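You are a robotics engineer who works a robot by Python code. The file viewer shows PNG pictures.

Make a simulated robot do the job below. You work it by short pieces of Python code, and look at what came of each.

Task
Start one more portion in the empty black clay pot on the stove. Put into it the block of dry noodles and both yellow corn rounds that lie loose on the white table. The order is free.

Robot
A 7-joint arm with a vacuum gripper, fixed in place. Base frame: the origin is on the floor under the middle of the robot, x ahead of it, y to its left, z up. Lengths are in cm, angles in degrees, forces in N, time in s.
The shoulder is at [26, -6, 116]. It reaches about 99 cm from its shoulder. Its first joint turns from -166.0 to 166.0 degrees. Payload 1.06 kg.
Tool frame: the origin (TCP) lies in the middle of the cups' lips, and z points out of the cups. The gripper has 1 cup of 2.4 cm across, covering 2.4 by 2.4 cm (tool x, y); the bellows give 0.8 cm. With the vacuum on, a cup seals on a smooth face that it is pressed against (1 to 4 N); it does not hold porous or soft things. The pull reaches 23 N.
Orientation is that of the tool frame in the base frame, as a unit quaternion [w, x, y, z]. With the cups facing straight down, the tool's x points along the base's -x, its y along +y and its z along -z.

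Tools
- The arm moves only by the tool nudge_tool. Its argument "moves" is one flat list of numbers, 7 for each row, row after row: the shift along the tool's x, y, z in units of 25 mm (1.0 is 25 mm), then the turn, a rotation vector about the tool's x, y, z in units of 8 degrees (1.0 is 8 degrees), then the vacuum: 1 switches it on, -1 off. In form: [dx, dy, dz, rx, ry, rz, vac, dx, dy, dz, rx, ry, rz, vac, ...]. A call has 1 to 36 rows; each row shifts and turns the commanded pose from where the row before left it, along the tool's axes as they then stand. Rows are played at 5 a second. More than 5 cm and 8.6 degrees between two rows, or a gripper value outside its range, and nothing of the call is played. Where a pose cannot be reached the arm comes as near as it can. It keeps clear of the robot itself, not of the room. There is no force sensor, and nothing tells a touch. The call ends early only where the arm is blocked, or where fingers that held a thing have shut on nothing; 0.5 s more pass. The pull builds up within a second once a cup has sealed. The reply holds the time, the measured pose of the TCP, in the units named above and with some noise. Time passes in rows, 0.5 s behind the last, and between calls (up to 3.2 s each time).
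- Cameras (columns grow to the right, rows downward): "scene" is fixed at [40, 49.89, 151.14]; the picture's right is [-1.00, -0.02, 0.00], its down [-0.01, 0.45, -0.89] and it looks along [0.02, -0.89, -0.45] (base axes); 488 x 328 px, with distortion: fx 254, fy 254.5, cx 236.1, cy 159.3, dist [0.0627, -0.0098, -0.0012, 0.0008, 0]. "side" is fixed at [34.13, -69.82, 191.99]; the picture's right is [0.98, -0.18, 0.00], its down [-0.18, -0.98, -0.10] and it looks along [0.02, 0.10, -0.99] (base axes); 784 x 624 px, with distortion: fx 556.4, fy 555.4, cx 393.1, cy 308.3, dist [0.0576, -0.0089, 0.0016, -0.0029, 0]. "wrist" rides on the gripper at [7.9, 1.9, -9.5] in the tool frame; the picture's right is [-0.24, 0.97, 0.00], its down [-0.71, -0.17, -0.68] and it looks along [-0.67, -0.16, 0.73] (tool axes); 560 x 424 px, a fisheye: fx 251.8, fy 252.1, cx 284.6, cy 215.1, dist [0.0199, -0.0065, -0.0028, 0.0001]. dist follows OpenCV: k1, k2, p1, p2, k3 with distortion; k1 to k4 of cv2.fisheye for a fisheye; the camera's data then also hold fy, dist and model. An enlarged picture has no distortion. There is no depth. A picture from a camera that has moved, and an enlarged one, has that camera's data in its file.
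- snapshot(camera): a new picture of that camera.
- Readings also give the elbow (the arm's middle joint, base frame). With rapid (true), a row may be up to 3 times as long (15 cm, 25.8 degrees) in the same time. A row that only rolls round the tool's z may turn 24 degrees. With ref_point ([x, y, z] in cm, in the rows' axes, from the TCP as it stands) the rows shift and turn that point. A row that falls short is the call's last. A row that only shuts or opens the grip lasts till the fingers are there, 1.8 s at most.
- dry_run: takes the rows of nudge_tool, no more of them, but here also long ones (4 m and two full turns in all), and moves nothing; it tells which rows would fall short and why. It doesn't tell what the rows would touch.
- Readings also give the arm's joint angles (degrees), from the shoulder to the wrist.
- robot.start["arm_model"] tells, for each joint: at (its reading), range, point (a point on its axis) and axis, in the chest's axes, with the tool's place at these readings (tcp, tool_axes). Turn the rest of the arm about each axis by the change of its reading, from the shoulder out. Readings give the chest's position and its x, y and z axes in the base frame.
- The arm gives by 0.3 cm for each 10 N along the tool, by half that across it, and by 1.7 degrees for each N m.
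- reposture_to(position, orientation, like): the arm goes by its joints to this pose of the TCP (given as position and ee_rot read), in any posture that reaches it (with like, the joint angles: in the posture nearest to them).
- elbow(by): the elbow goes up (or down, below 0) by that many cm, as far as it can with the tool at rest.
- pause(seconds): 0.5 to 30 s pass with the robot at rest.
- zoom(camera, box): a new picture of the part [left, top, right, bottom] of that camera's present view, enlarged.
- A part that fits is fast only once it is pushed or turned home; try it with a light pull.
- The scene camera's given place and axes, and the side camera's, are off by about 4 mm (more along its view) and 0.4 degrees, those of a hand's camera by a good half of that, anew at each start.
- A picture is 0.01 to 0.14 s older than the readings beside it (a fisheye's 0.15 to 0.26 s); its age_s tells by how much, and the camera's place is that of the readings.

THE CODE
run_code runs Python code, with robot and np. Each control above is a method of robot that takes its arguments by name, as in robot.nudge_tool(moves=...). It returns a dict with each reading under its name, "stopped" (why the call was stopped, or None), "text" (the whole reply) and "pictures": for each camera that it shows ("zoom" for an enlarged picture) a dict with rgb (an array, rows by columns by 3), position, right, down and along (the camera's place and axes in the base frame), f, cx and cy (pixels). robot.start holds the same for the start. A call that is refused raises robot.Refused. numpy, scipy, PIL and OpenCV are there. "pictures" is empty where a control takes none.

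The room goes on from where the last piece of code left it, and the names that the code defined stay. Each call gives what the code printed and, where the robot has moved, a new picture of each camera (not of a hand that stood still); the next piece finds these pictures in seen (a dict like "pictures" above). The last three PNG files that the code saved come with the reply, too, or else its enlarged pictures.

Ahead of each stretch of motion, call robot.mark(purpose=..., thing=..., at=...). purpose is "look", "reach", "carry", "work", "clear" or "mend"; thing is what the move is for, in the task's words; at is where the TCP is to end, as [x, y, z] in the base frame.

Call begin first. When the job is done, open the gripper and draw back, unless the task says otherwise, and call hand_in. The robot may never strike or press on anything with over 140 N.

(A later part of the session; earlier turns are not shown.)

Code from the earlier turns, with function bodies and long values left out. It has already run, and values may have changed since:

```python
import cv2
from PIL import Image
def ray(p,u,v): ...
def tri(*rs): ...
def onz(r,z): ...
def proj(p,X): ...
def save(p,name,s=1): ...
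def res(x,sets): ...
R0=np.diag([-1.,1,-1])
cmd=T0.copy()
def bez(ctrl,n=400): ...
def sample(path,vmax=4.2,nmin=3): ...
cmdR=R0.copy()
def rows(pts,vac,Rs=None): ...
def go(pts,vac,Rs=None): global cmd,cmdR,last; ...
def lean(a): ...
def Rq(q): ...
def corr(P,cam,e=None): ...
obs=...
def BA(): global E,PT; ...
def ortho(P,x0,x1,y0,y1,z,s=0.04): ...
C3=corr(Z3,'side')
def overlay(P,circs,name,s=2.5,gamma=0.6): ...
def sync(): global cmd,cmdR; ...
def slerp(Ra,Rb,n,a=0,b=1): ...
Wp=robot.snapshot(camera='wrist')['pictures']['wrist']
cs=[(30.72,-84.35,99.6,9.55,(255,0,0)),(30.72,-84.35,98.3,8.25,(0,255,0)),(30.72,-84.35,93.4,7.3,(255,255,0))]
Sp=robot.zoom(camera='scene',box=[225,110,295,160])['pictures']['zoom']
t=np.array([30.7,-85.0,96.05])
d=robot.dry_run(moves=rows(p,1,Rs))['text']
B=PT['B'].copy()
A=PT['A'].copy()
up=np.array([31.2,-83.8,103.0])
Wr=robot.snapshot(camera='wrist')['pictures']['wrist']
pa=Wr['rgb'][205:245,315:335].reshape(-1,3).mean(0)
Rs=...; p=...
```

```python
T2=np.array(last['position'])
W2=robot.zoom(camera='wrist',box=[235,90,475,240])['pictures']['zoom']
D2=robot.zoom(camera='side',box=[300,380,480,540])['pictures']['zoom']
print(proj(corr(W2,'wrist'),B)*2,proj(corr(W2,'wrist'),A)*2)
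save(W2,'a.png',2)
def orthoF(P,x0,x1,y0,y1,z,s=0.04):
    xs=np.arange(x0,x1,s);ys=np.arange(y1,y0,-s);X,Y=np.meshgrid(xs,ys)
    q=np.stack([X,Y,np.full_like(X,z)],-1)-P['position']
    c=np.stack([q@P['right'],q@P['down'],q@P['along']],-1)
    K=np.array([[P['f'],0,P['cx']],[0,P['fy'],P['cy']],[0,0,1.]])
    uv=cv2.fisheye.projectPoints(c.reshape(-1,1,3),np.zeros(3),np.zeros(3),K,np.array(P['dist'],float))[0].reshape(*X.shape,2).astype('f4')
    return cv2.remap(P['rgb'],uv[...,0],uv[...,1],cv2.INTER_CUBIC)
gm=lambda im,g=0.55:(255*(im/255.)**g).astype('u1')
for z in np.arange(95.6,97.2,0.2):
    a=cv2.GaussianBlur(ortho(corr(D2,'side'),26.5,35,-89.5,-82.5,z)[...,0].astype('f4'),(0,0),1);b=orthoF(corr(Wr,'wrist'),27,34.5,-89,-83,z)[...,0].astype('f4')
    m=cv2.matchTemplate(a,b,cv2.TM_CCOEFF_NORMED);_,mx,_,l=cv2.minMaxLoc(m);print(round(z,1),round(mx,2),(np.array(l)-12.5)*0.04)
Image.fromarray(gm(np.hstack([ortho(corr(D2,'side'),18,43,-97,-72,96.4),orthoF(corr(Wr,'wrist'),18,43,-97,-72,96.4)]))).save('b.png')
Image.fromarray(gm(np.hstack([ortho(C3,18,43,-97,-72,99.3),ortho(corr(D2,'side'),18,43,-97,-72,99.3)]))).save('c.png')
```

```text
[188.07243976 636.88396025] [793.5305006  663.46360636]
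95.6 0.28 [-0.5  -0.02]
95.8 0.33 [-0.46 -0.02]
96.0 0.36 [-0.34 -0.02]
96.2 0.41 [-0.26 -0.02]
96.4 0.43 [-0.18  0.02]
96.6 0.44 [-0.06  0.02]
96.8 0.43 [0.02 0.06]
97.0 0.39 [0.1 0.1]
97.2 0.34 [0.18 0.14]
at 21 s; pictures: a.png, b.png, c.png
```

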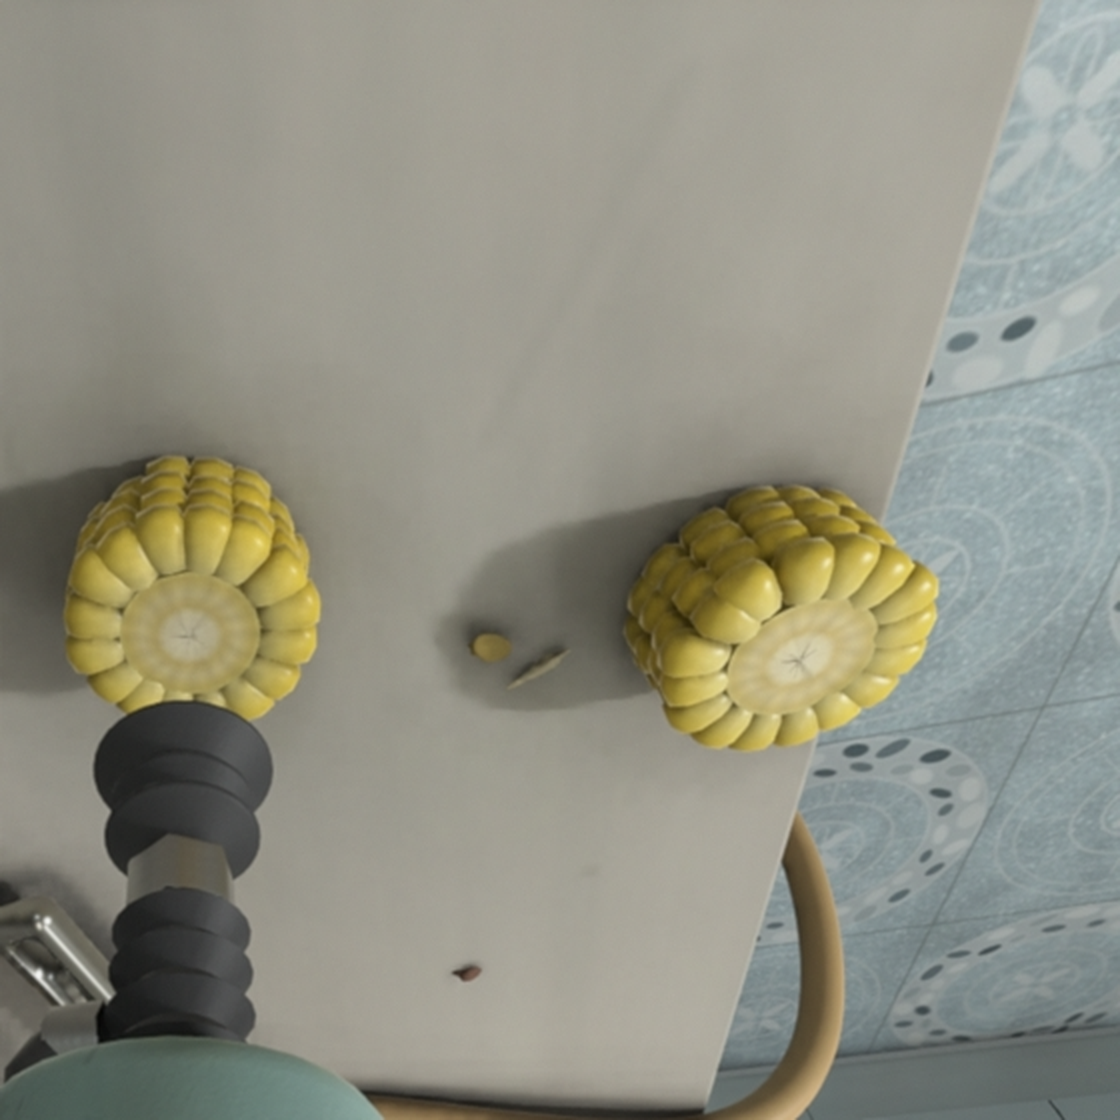

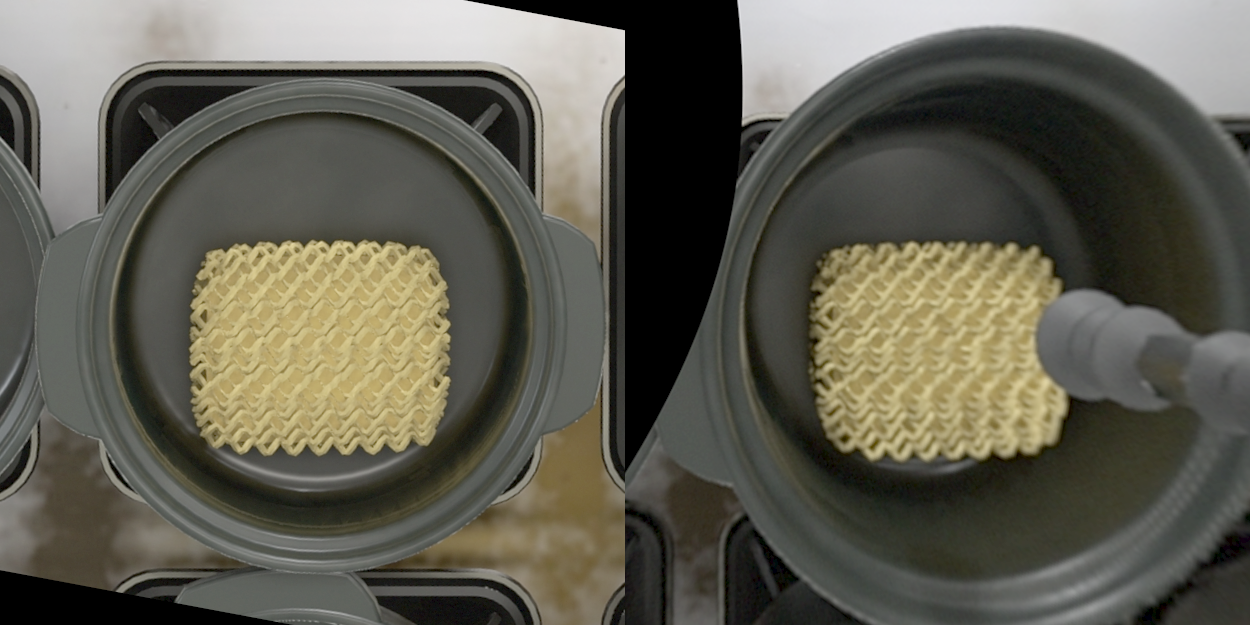

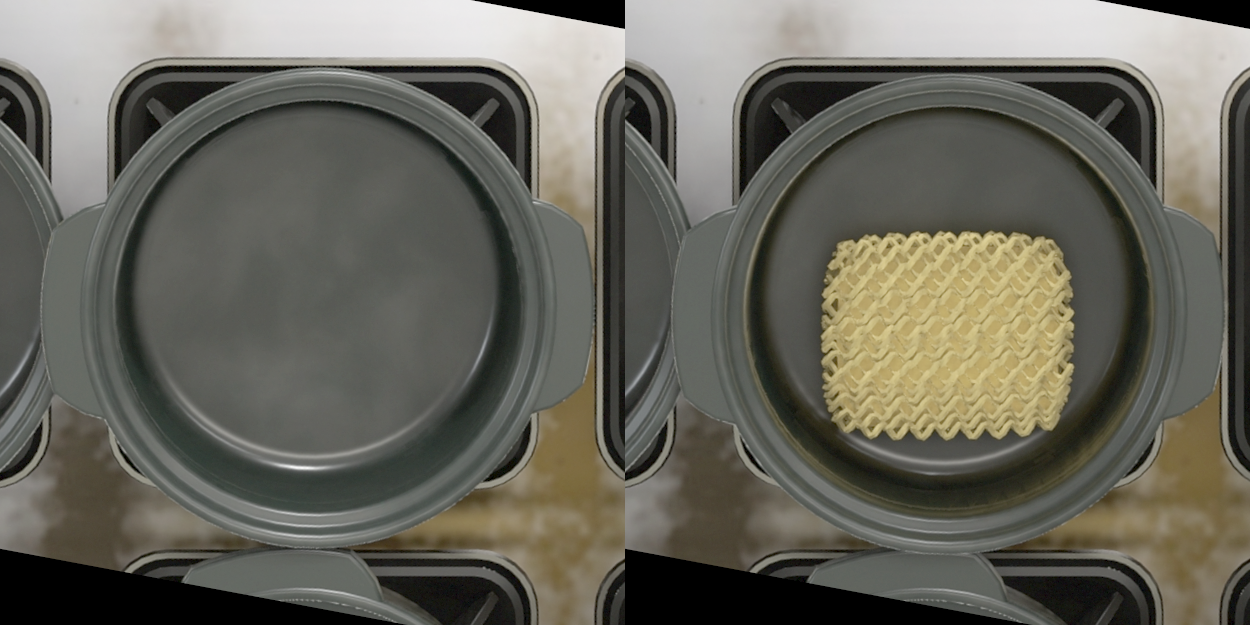

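```python
obs['A'].append((W2,'wrist',799/2,330));obs['B'].append((W2,'wrist',95,635/2))
BA();A=PT['A'].copy();B=PT['B'].copy()
sync()
g=np.array([B[0],B[1],B[2]-0.38])
robot.mark(purpose='reach',thing='yellow corn round',at=g.tolist())
p=np.vstack([sample(bez([cmd,g]),1.6),[g]*2])
go(p,[-1]*(len(p)-3)+[1]*3)
robot.mark(purpose='carry',thing='yellow corn round',at=[33.15,-79.6,96.6])
go(sample(bez([cmd,g+[0,0,5]]),2.0),1)
Sd=robot.zoom(camera='scene',box=[165,172,217,212])['pictures']['zoom'];save(Sd,'c.png',2)
```

```text
[[-0.16  0.02  0.37  0.3  -0.27 -0.1 ]
 [ 0.1  -0.05  0.4   0.26 -0.14  0.05]
 [ 0.34 -0.09  0.25  0.13 -0.13  0.  ]] rms 0.19 0.54
A [ 67.84 -46.93  80.39]
B [ 64.93 -57.03  80.35]
c1 [ 67.78 -51.64  78.35]
c2 [ 68.65 -50.7   78.24]
pc [ 47.65 -82.78  95.82]
meat [ 56.27 -88.44  94.83]
mush [ 54.78 -90.51  94.49]
time_s: 21.9
position: [64.97, -56.96, 80.19]
ee_rot: [-0.001, -0.001, 1.0, 0.001]
joint angles: [47.7, 67.3, 1.8, 78.7, -3.2, 34.0, -44.4]
elbow: [52.69, -35.02, 128.09]
joints allow a turn about the tool's z of: [250.0, -170.0]
chest position: [26.0, -0.11, 115.99]
chest axes: [[1.0, 0.0, -0.0008], [0.0, 1.0, 0.0006], [0.0008, -0.0006, 1.0]]
stopped None cmd [ 64.93 -57.03  79.97]
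time_s: 23.3
position: [64.77, -56.93, 85.14]
ee_rot: [-0.002, -0.001, 1.0, 0.001]
joint angles: [47.7, 61.8, 1.8, 81.6, -2.8, 36.7, -44.7]
elbow: [51.87, -34.27, 131.94]
joints allow a turn about the tool's z of: [250.0, -170.0]
chest position: [26.01, -0.12, 115.99]
chest axes: [[1.0, 0.0, -0.0008], [0.0, 1.0, 0.0007], [0.0008, -0.0007, 1.0]]
stopped None cmd [ 64.93 -57.03  84.97]
at 23 s; pictures: scene, wrist, side, c.png
```

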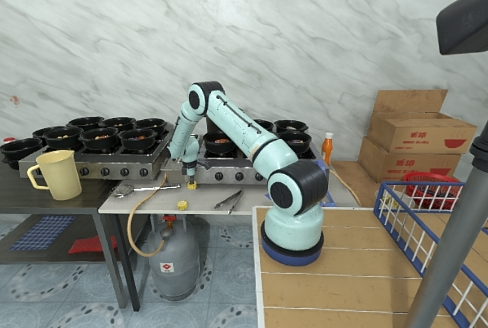

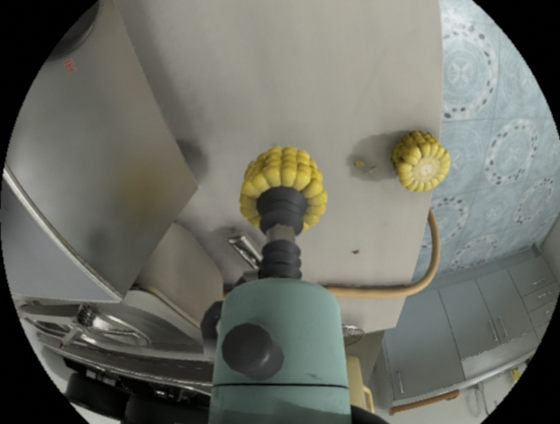

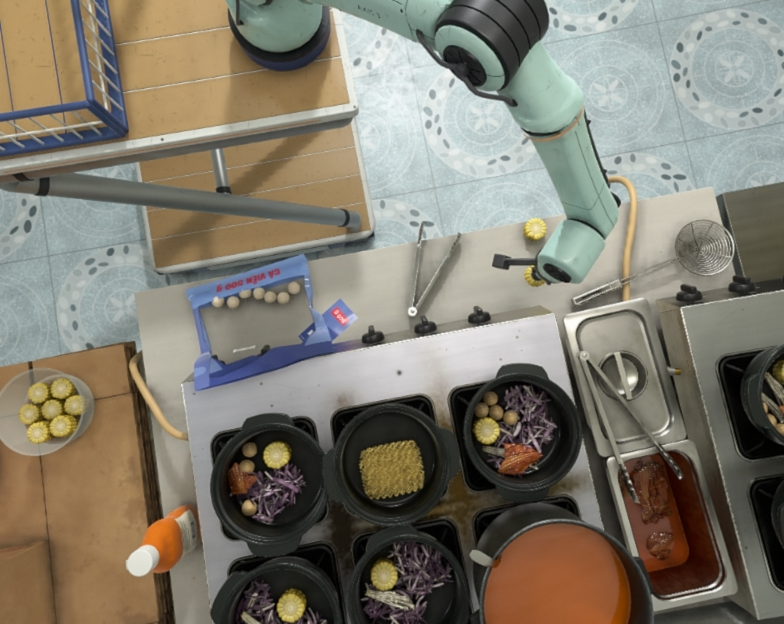

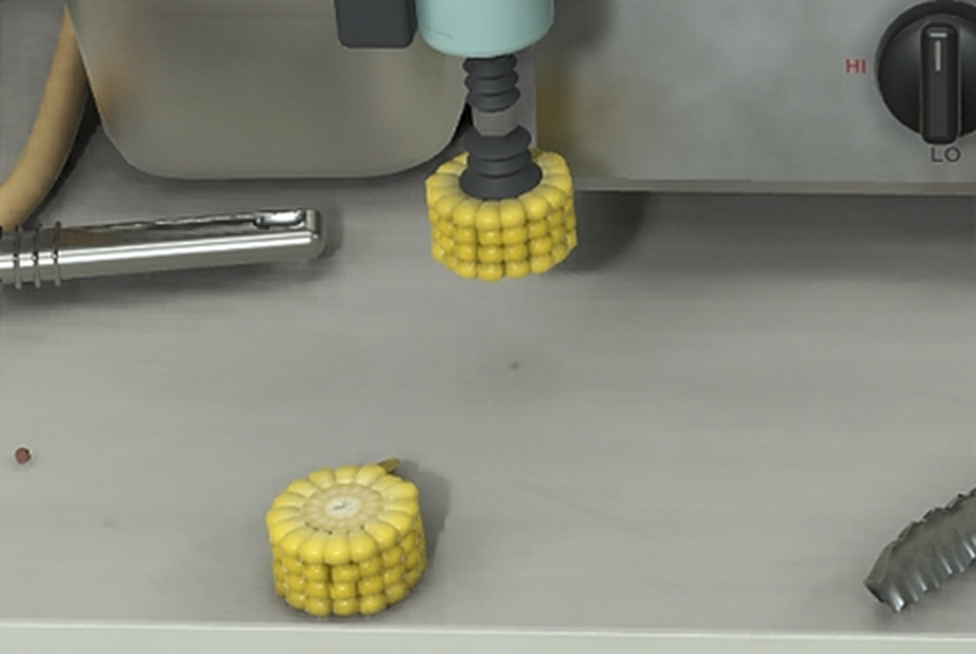

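```python
sync()
PC=np.array([30.92,-84.6])
def clear_rim(p):
    # least height of the corn's underside over a rim or handle it overlaps
    m=99
    for q in p:
        r=np.linalg.norm(q[:2]-PC)
        if 8.3-2.2<r<11.5+2.2: m=min(m,q[2]-2.4-100)
        if np.linalg.norm(q[:2]-[53.3,-84])<11.5+2.2: m=min(m,q[2]-2.4-100)
    return m
h=np.array([33.1,-79.7,101.0])
path=bez([cmd,[64,-57,106],[46,-67,111],[32.3,-80.4,110],[33.1,-79.7,107],h]);print(clear_rim(path))
p=sample(path,4.2)
d=robot.dry_run(moves=rows(p,1,slerp(cmdR,R0,len(p))))['text'];print(d)
if 'every row is in reach' in d and clear_rim(path)>1.5:
    robot.mark(purpose='carry',thing='yellow corn round',at=[33.15,-79.6,96.6])
    go(p,1,slerp(cmdR,R0,len(p)))
    Wp=robot.snapshot(camera='wrist')['pictures']['wrist']
    cs=[(*PC,99.3,9.55,(255,0,0)),(*PC,98,8.15,(0,255,0)),(*PC,93.9,6.7,(255,255,0)),(33.15,-79.6,96.6,2.2,(0,255,255)),(28.7,-79.6,96.6,2.2,(255,0,255))]
    overlay(corr(Wp,'wrist'),cs,'a.png',2.4,0.5)
```

```text
3.214120013016469
every row is in reach
time_s: 27.5
position: [33.02, -79.6, 100.86]
ee_rot: [0.002, 0.003, 1.0, -0.002]
joint angles: [81.8, 61.1, 5.7, 53.7, -5.2, 65.0, -76.5]
elbow: [31.78, -43.66, 132.8]
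joints allow a turn about the tool's z of: [270.0, -120.0]
chest position: [25.99, -0.15, 115.99]
chest axes: [[1.0, -0.0001, -0.0007], [0.0001, 1.0, 0.0009], [0.0007, -0.0009, 1.0]]
stopped None cmd [ 33.1 -79.7 101. ]
at 28 s; pictures: scene, wrist, side, a.png
```

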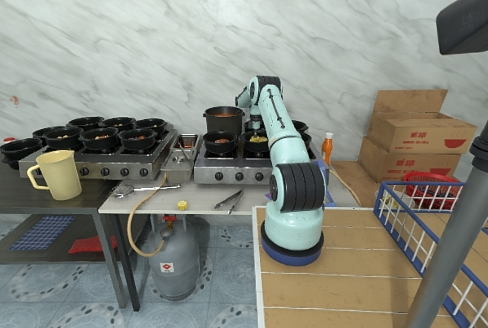

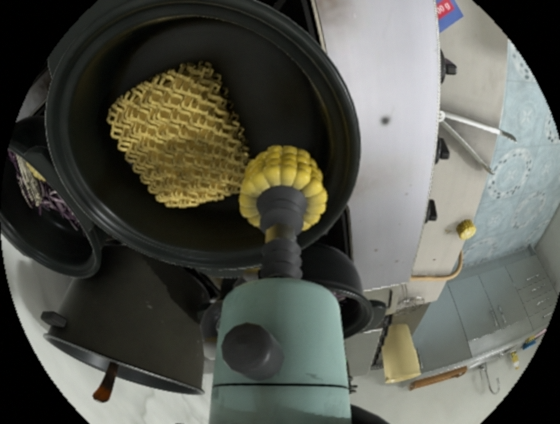

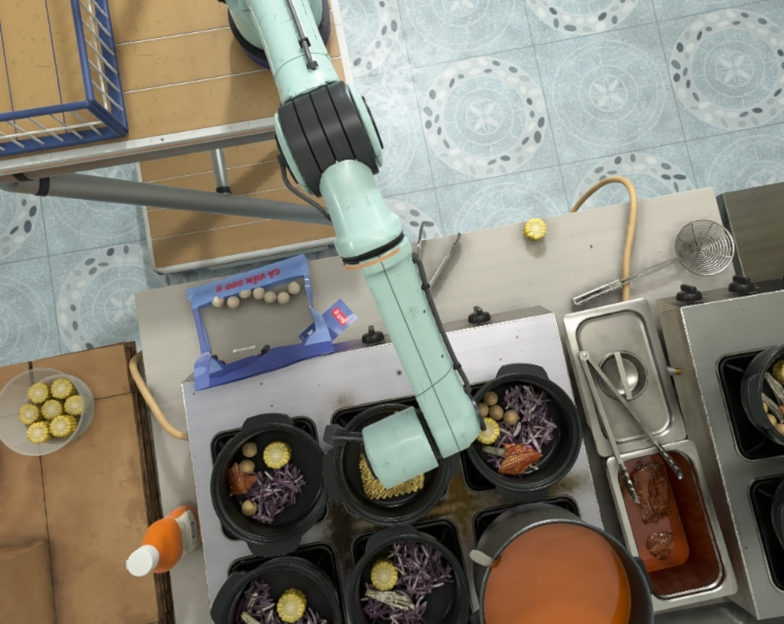

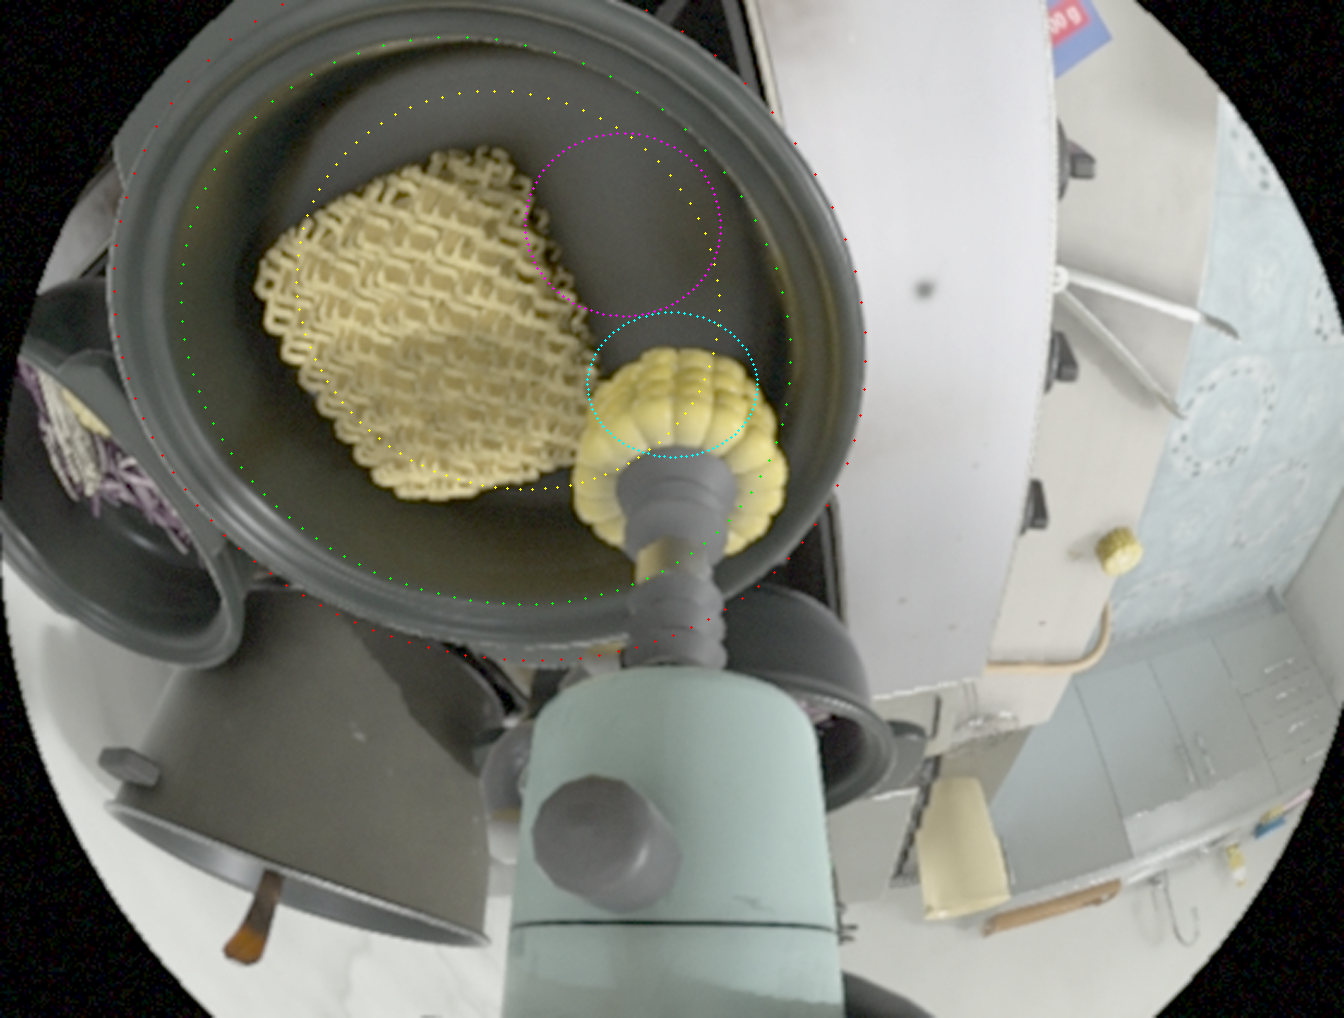

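```python
sync()
t=np.array([33.05,-79.5,96.6])
robot.mark(purpose='carry',thing='yellow corn round',at=t.tolist())
go(sample(bez([cmd,t]),1.3),1)
Wq=robot.snapshot(camera='wrist')['pictures']['wrist']
overlay(corr(Wq,'wrist'),cs,'a.png',2.4,0.5)
```

```text
time_s: 28.8
position: [32.93, -79.48, 96.71]
ee_rot: [0.003, 0.004, 1.0, -0.003]
joint angles: [81.7, 64.0, 5.4, 54.7, -5.2, 61.1, -76.4]
elbow: [32.11, -44.39, 130.57]
joints allow a turn about the tool's z of: [270.0, -120.0]
chest position: [25.99, -0.14, 115.99]
chest axes: [[1.0, 0.0, -0.0007], [0.0, 1.0, 0.0009], [0.0007, -0.0009, 1.0]]
stopped None cmd [ 33.05 -79.5   96.6 ]
at 29 s; pictures: scene, wrist, side, a.png
```

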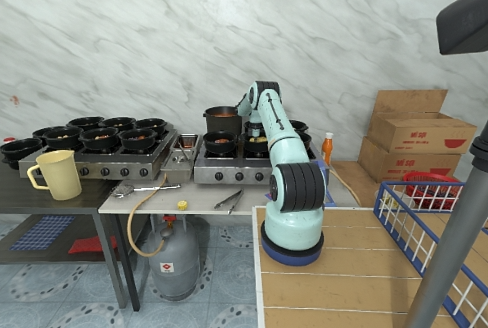

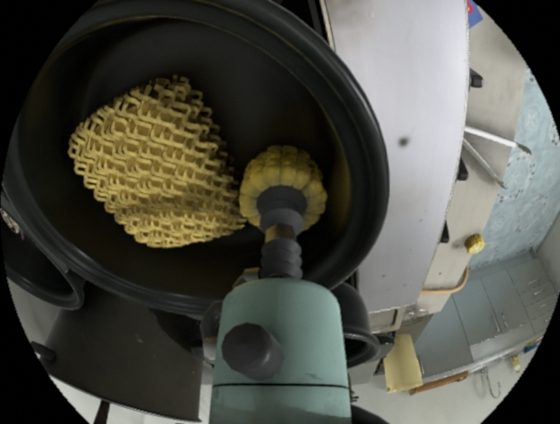

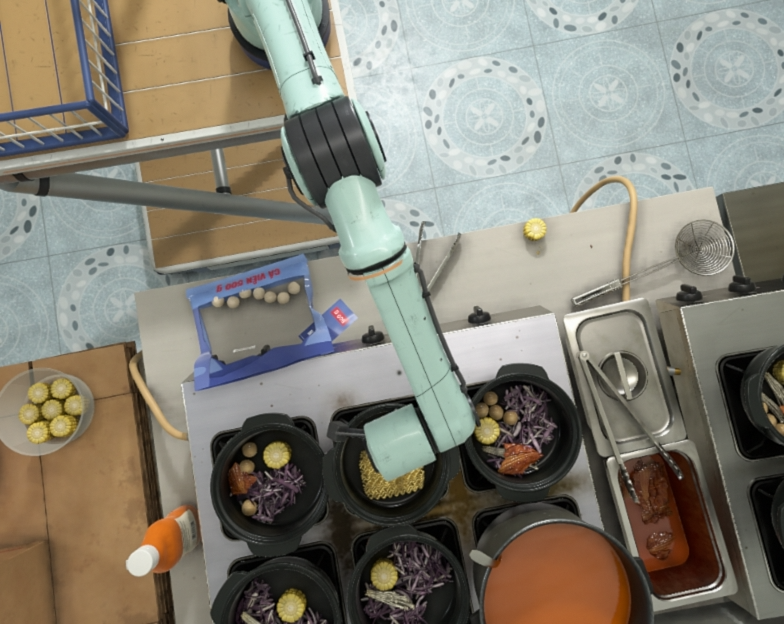

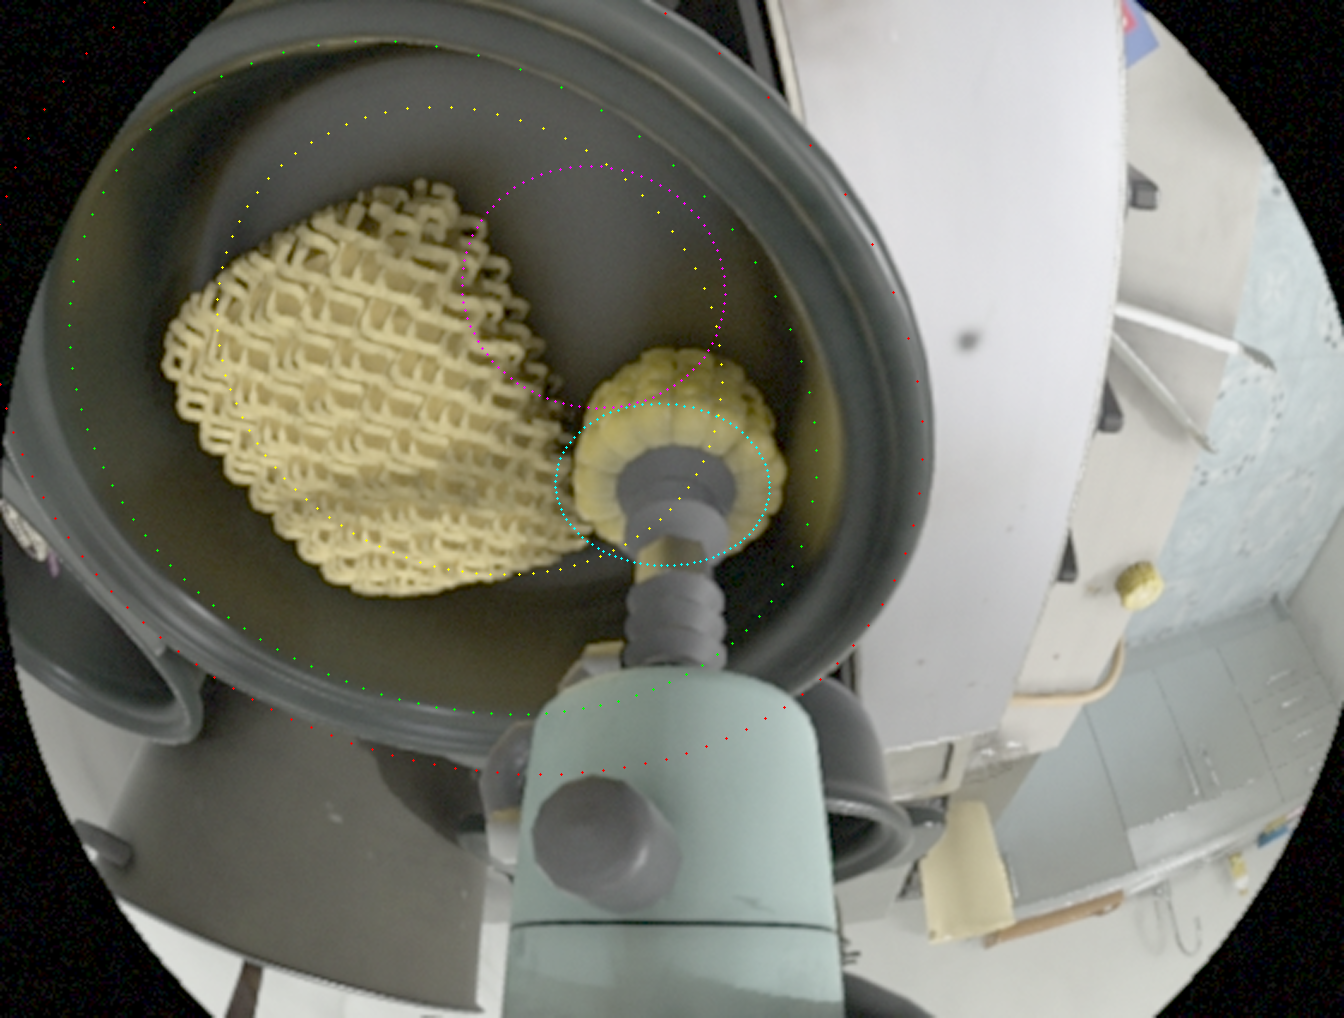

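```python
sync()
t=cmd+[0.06,0,-0.4]
robot.mark(purpose='carry',thing='yellow corn round',at=t.tolist())
go(np.array([t,t,t]),[1,1,-1])
up=np.array([33.3,-79.3,102.8])
robot.mark(purpose='clear',thing='yellow corn round',at=up.tolist())
go(sample(bez([cmd,cmd+[0,0,4],up]),2.6),-1)
Wr=robot.snapshot(camera='wrist')['pictures']['wrist']
overlay(corr(Wr,'wrist'),cs,'a.png',2.4,0.5)
pa=Wr['rgb'][198:215,310:320].reshape(-1,3).mean(0);print(pa,Wq['rgb'][198:215,310:320].reshape(-1,3).mean(0))
if pa[0]-pa[2]<25:
    sync()
    ha=np.array([A[0],A[1],84.0])
    p=sample(bez([cmd,[37,-75,110],[60,-51,108],[A[0],A[1],97],ha]),4.6);Rs=slerp(cmdR,R0,len(p),0.05,0.7)
    robot.mark(purpose='reach',thing='second yellow corn round',at=[float(A[0]),float(A[1]),80.0])
    go(p,-1,Rs)
    W3=robot.zoom(camera='wrist',box=[225,100,345,230])['pictures']['zoom']
    overlay(corr(W3,'wrist'),[(*A,2.2,(255,0,0)),(*A,0.05,(255,0,0))],'b.png',1.5,1)
    D3=robot.zoom(camera='side',box=[300,380,480,540])['pictures']['zoom']
    Image.fromarray(gm(ortho(corr(D3,'side'),18,43,-97,-72,96.4,0.025))).save('c.png')
```

```text
time_s: 30.1
position: [33.05, -79.61, 96.22]
ee_rot: [0.002, 0.003, 1.0, -0.002]
joint angles: [81.7, 64.2, 5.4, 54.9, -5.2, 60.7, -76.4]
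elbow: [31.82, -44.49, 130.37]
joints allow a turn about the tool's z of: [270.0, -120.0]
chest position: [26.13, -0.17, 115.94]
chest axes: [[1.0, 0.0, -0.0008], [0.0, 1.0, 0.0017], [0.0008, -0.0017, 1.0]]
stopped None cmd [ 32.99 -79.48  96.31]
time_s: 31.3
position: [33.41, -79.2, 102.63]
ee_rot: [0.002, 0.003, 1.0, -0.002]
joint angles: [81.5, 59.3, 5.7, 54.6, -5.1, 65.9, -76.2]
elbow: [31.58, -43.17, 133.65]
joints allow a turn about the tool's z of: [270.0, -120.0]
chest position: [26.13, -0.17, 115.94]
chest axes: [[1.0, 0.0, -0.0008], [0.0, 1.0, 0.0016], [0.0008, -0.0016, 1.0]]
stopped None cmd [ 33.3 -79.3 102.8]
[21.68235294 23.21764706 20.53529412] [75.27058824 68.37058824 36.65294118]
time_s: 35.6
position: [67.85, -47.11, 83.97]
ee_rot: [0.001, 0.001, 1.0, -0.001]
joint angles: [38.2, 58.0, 0.6, 94.1, -1.1, 27.7, -36.8]
elbow: [55.15, -29.17, 134.34]
joints allow a turn about the tool's z of: [250.0, -180.0]
chest position: [26.15, -0.21, 115.93]
chest axes: [[1.0, 0.0001, -0.0012], [-0.0001, 1.0, 0.0011], [0.0012, -0.0011, 1.0]]
stopped None cmd [ 67.84 -46.93  84.  ]
at 36 s; pictures: scene, wrist, side, a.png, b.png, c.png
```

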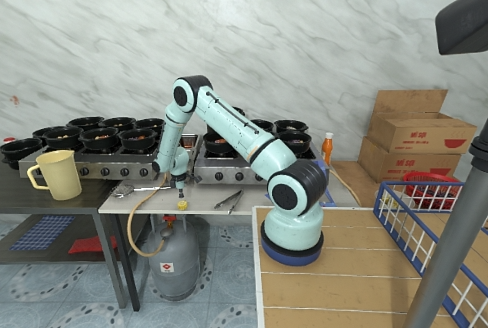

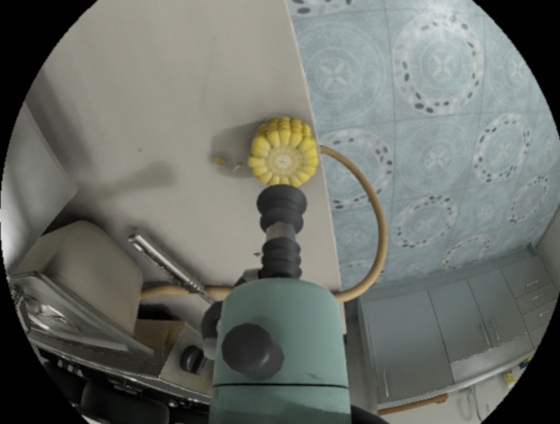

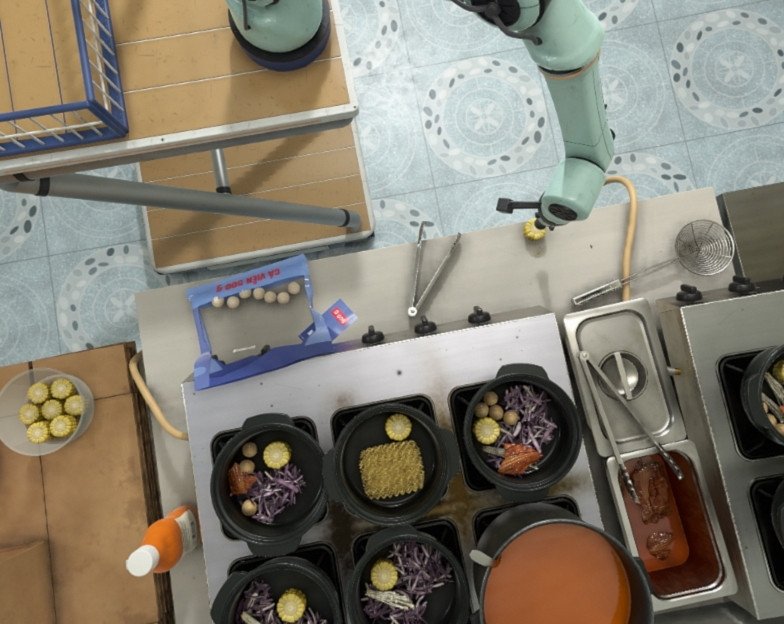

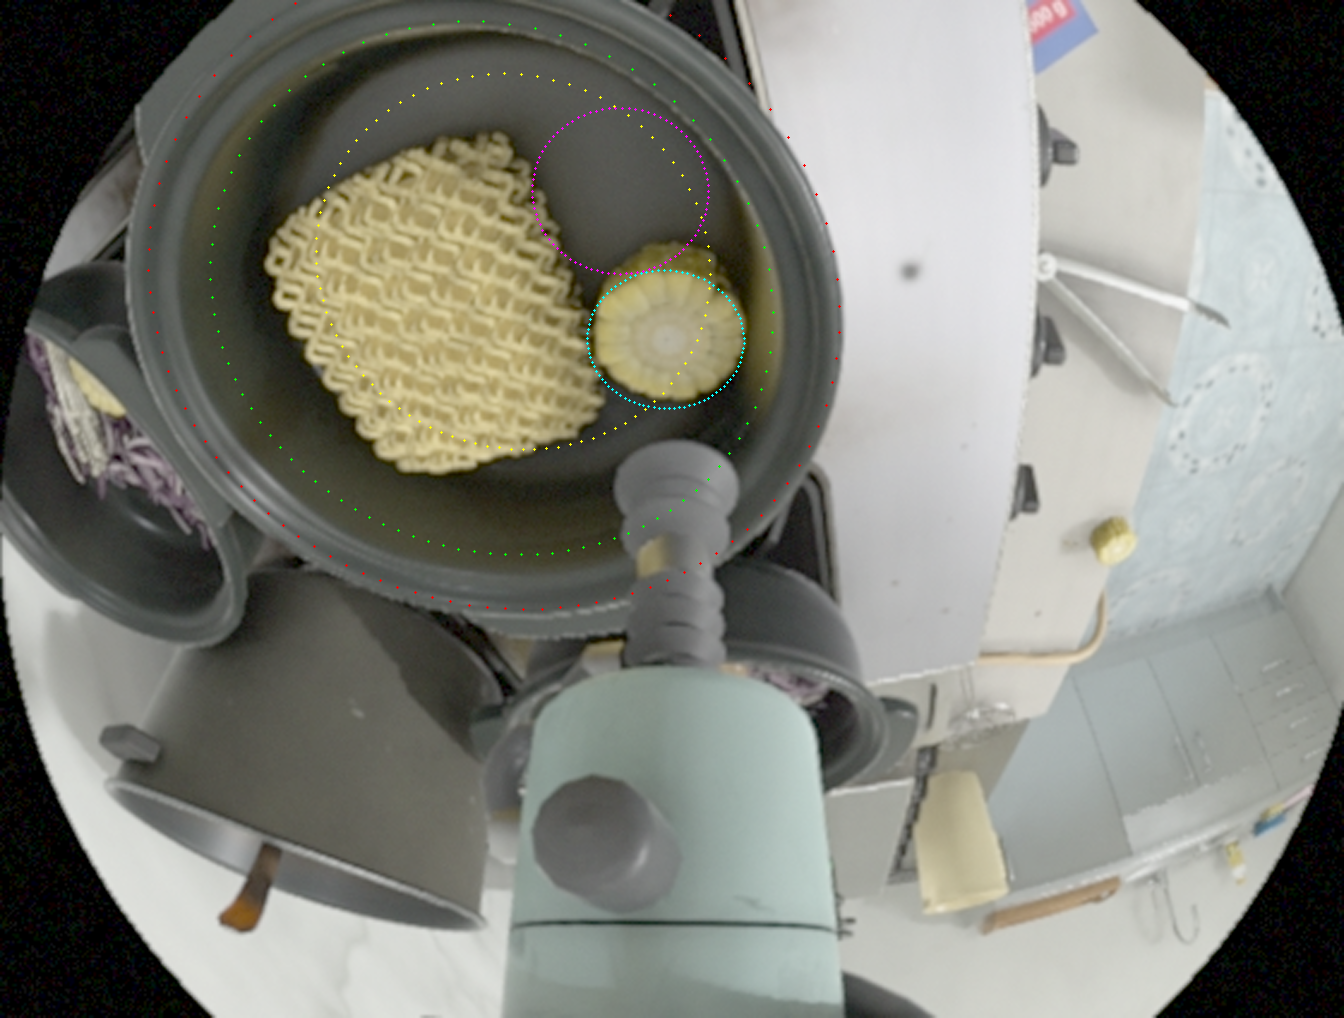

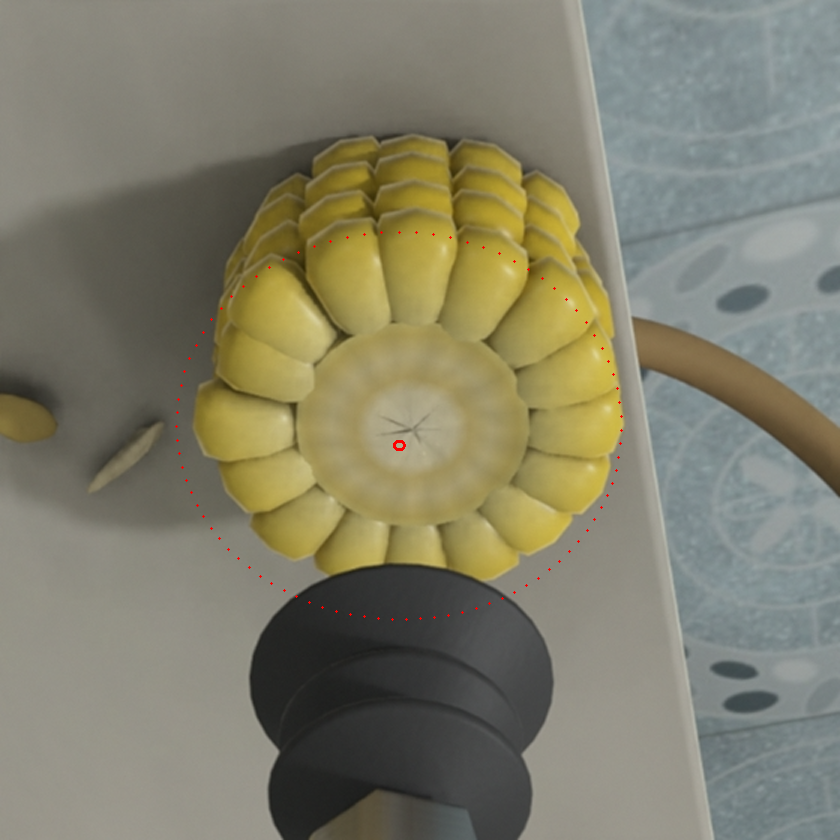

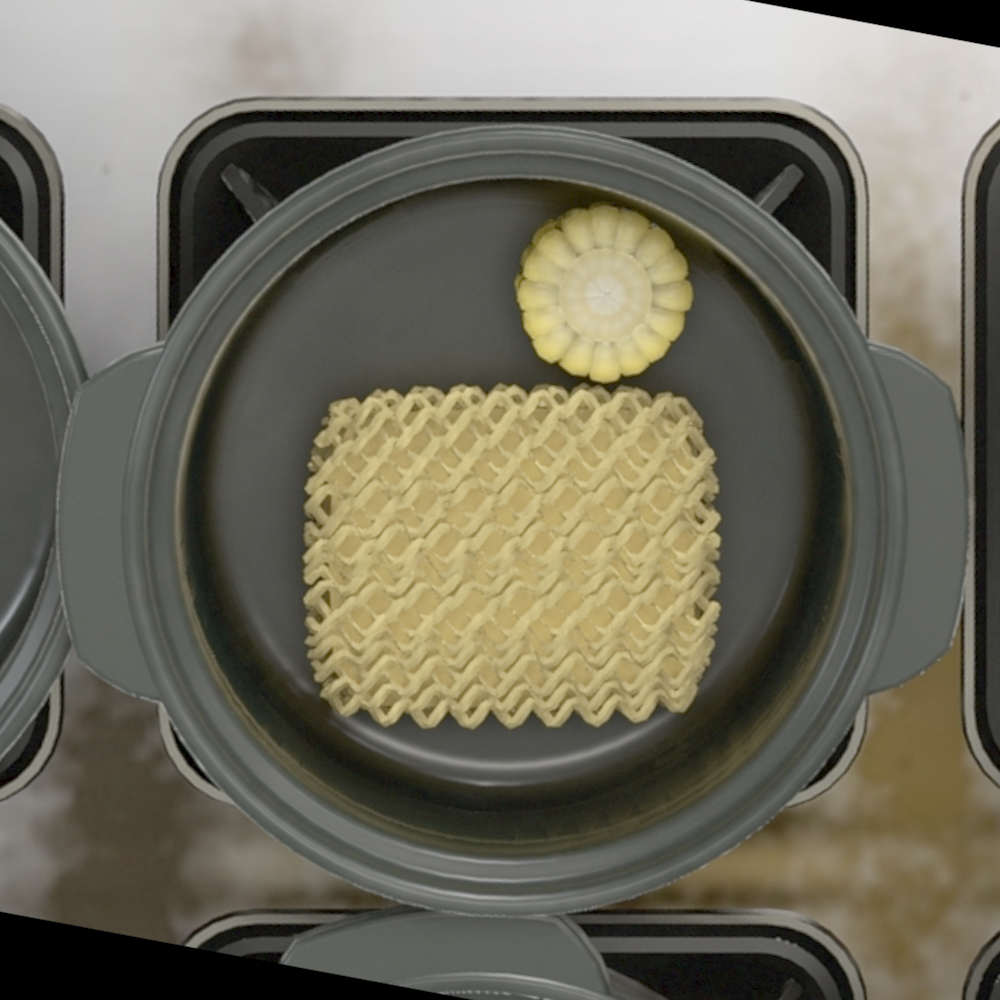

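```python
sync()
a=onz(ray(corr(W3,'wrist'),412/1.5,429/1.5),80.33);print(a)
g=np.array([a[0],a[1],79.98])
robot.mark(purpose='reach',thing='second yellow corn round',at=g.tolist())
p=np.vstack([sample(bez([cmd,g]),1.6),[g]*2])
go(p,[-1]*(len(p)-3)+[1]*3)
robot.mark(purpose='carry',thing='second yellow corn round',at=[28.55,-79.6,96.3])
go(sample(bez([cmd,g+[0,0,5]]),2.0),1)
Sd=robot.zoom(camera='scene',box=[160,180,212,220])['pictures']['zoom'];save(Sd,'c.png',2)
```

```text
[ 67.72296529 -46.77112726  80.33      ]
time_s: 36.9
position: [67.48, -46.75, 80.25]
ee_rot: [0.001, 0.001, 1.0, -0.001]
joint angles: [38.1, 62.3, 0.6, 92.7, -1.3, 24.8, -36.6]
elbow: [56.29, -29.88, 131.77]
joints allow a turn about the tool's z of: [250.0, -190.0]
chest position: [26.1, -0.03, 115.93]
chest axes: [[1.0, 0.0, -0.0008], [0.0, 1.0, 0.0005], [0.0008, -0.0005, 1.0]]
stopped None cmd [ 67.72 -46.77  79.98]
time_s: 38.5
position: [67.62, -46.66, 85.17]
ee_rot: [0.001, 0.001, 1.0, 0.0]
joint angles: [38.0, 56.5, 0.7, 95.2, -1.1, 28.1, -36.6]
elbow: [55.01, -28.51, 135.52]
joints allow a turn about the tool's z of: [250.0, -180.0]
chest position: [26.11, -0.03, 115.93]
chest axes: [[1.0, 0.0, -0.0008], [0.0, 1.0, 0.0006], [0.0008, -0.0006, 1.0]]
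stopped None cmd [ 67.72 -46.77  84.98]
at 39 s; pictures: scene, wrist, side, c.png
```

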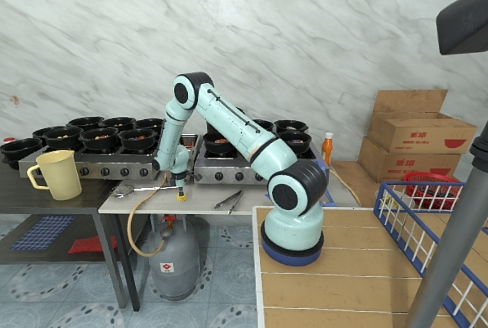

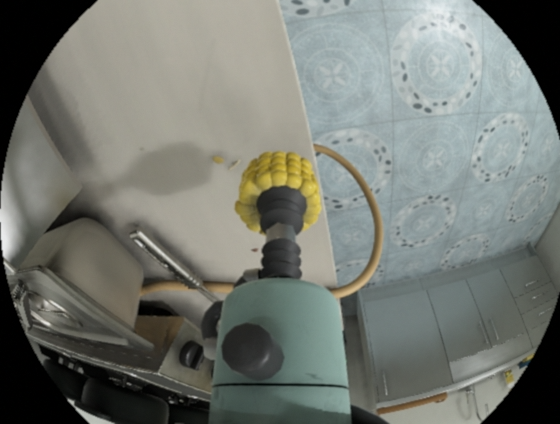

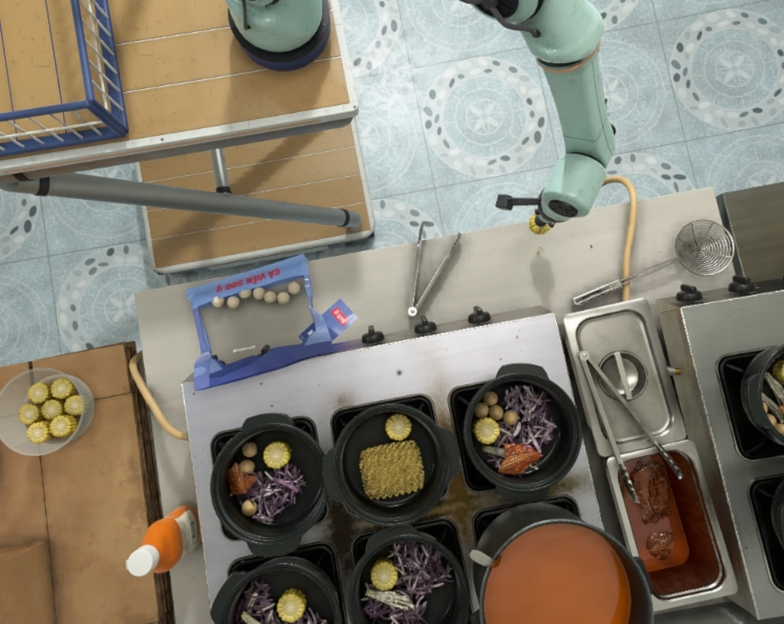

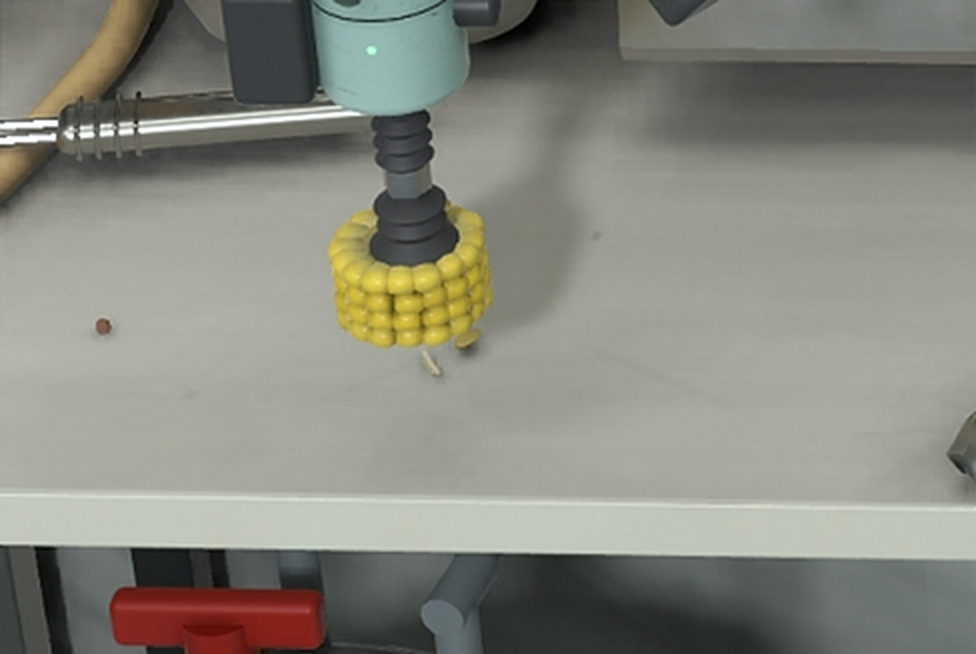

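```python
sync()
h=np.array([28.4,-79.45,101.0]);off=np.array([0.28,-0.15,0])
path=bez([cmd,[66,-48,104],[43,-64,111],[27.6,-80.2,110],[h[0],h[1],107],h]);print(clear_rim(path+off))
p=sample(path,4.4)
d=robot.dry_run(moves=rows(p,1,slerp(cmdR,R0,len(p))))['text'];print(d)
if 'every row is in reach' in d and clear_rim(path+off)>1.5:
    robot.mark(purpose='carry',thing='second yellow corn round',at=[28.35,-79.4,96.3])
    go(p,1,slerp(cmdR,R0,len(p)))
    Wp=robot.snapshot(camera='wrist')['pictures']['wrist']
    T=np.array(last['position'])+off
    cs=[(*PC,99.3,9.55,(255,0,0)),(*PC,98,8.15,(0,255,0)),(T[0],T[1],T[2]+0.1,2.2,(0,255,255)),(T[0],T[1],96.3,2.2,(255,0,255))]
    overlay(corr(Wp,'wrist'),cs,'a.png',2.4,0.5)
```

```text
3.6144966255387914
every row is in reach
time_s: 43.4
position: [28.63, -79.53, 100.94]
ee_rot: [0.001, 0.001, 1.0, 0.0]
joint angles: [85.2, 60.9, 5.7, 54.1, -5.3, 65.1, -80.1]
elbow: [29.92, -43.95, 132.71]
joints allow a turn about the tool's z of: [270.0, -110.0]
chest position: [26.08, -0.07, 115.93]
chest axes: [[1.0, -0.0001, -0.0006], [0.0001, 1.0, 0.0009], [0.0006, -0.0009, 1.0]]
stopped None cmd [ 28.4  -79.45 101.  ]
at 43 s; pictures: scene, wrist, side, a.png
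```

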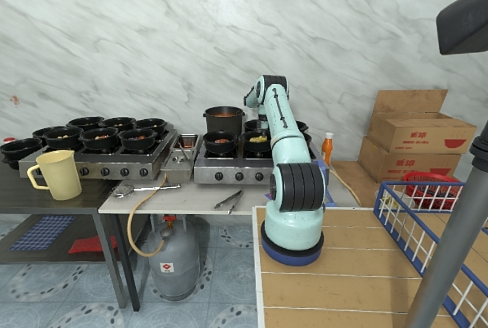

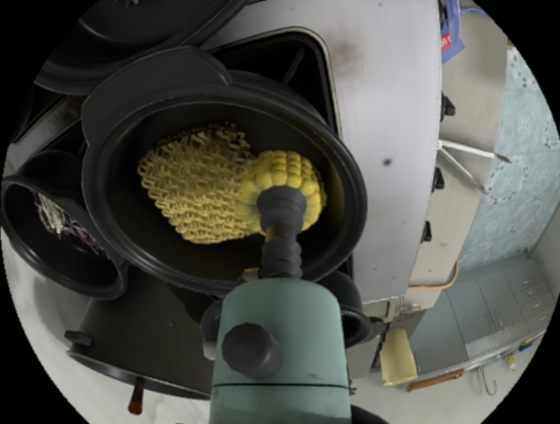

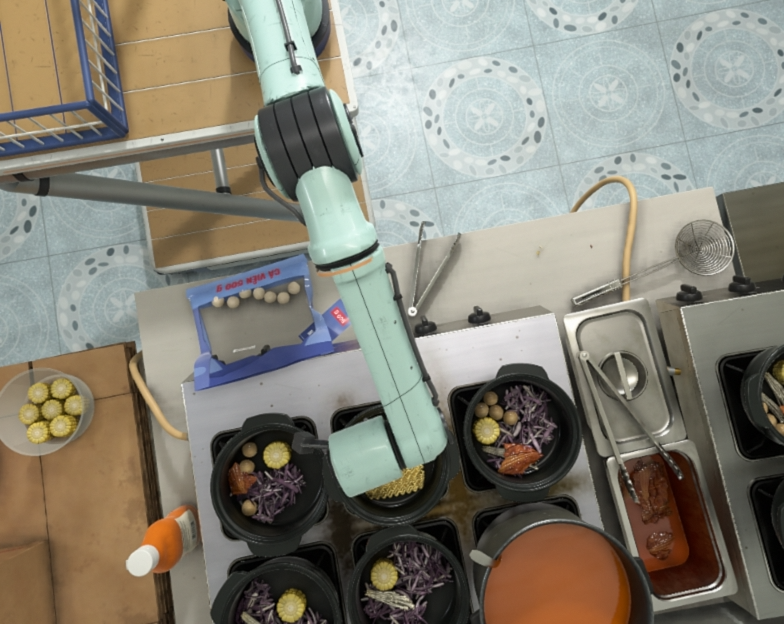

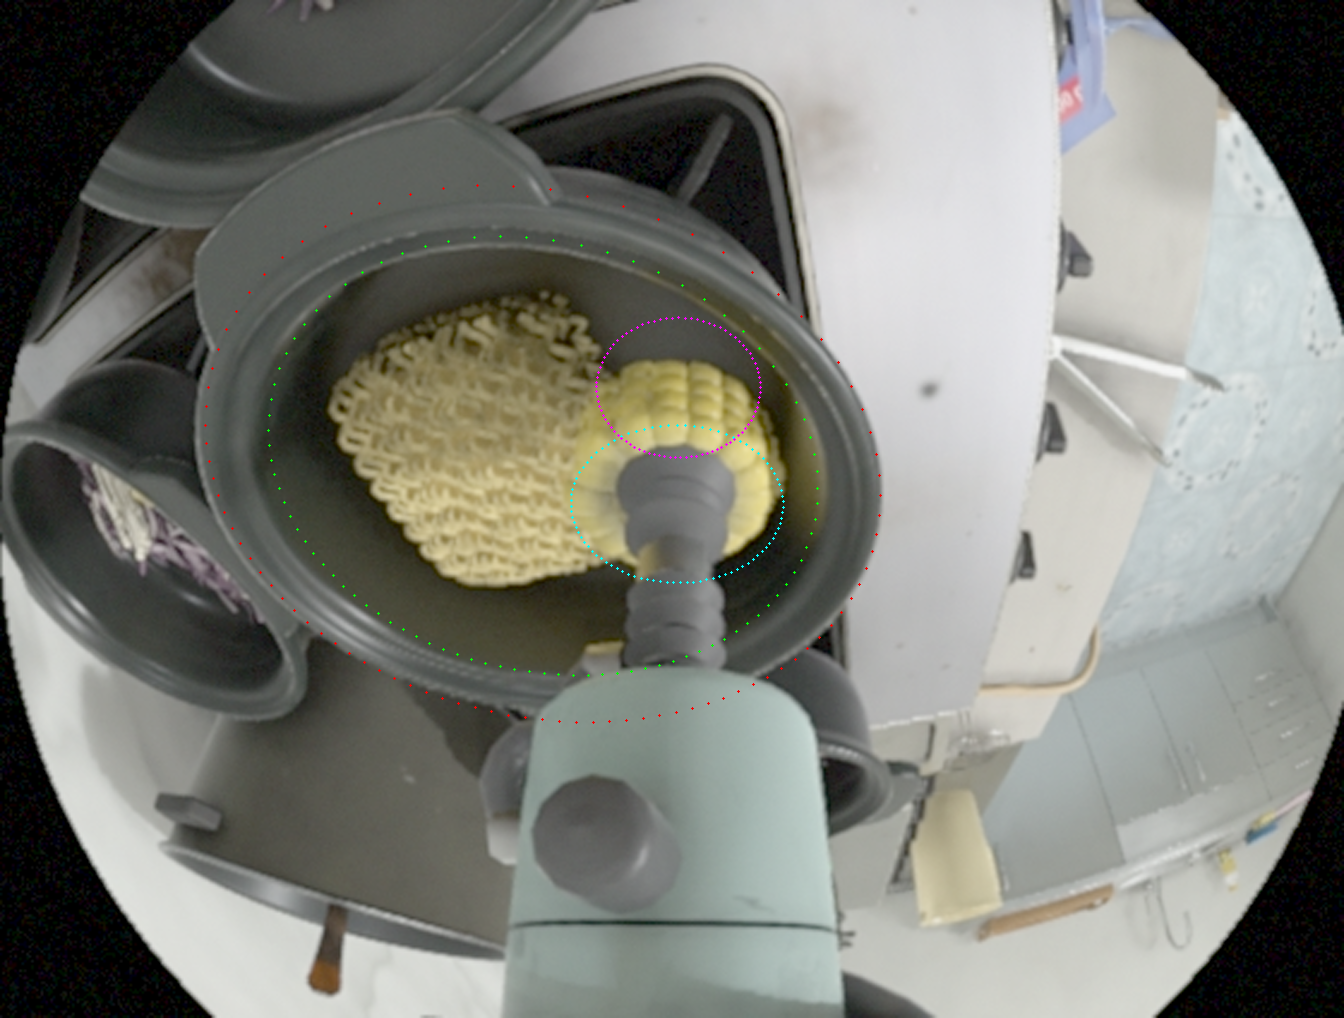

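```python
sync()
t=np.array([28.38,-79.3,96.3])
robot.mark(purpose='carry',thing='second yellow corn round',at=t.tolist())
go(sample(bez([cmd,[t[0],t[1],99.8],[t[0],t[1],99],t]),1.3),1)
Wq=robot.snapshot(camera='wrist')['pictures']['wrist']
overlay(corr(Wq,'wrist'),cs[:2],'a.png',2.4,0.5)
```

```text
time_s: 45.4
position: [28.4, -79.54, 96.5]
ee_rot: [0.001, -0.002, 1.0, 0.003]
joint angles: [85.2, 63.9, 5.3, 55.5, -5.4, 60.9, -80.5]
elbow: [29.75, -44.84, 130.53]
joints allow a turn about the tool's z of: [270.0, -110.0]
chest position: [26.08, -0.07, 115.93]
chest axes: [[1.0, 0.0, -0.0006], [0.0, 1.0, 0.0008], [0.0006, -0.0008, 1.0]]
stopped None cmd [ 28.38 -79.3   96.3 ]
at 45 s; pictures: scene, wrist, side, a.png
```

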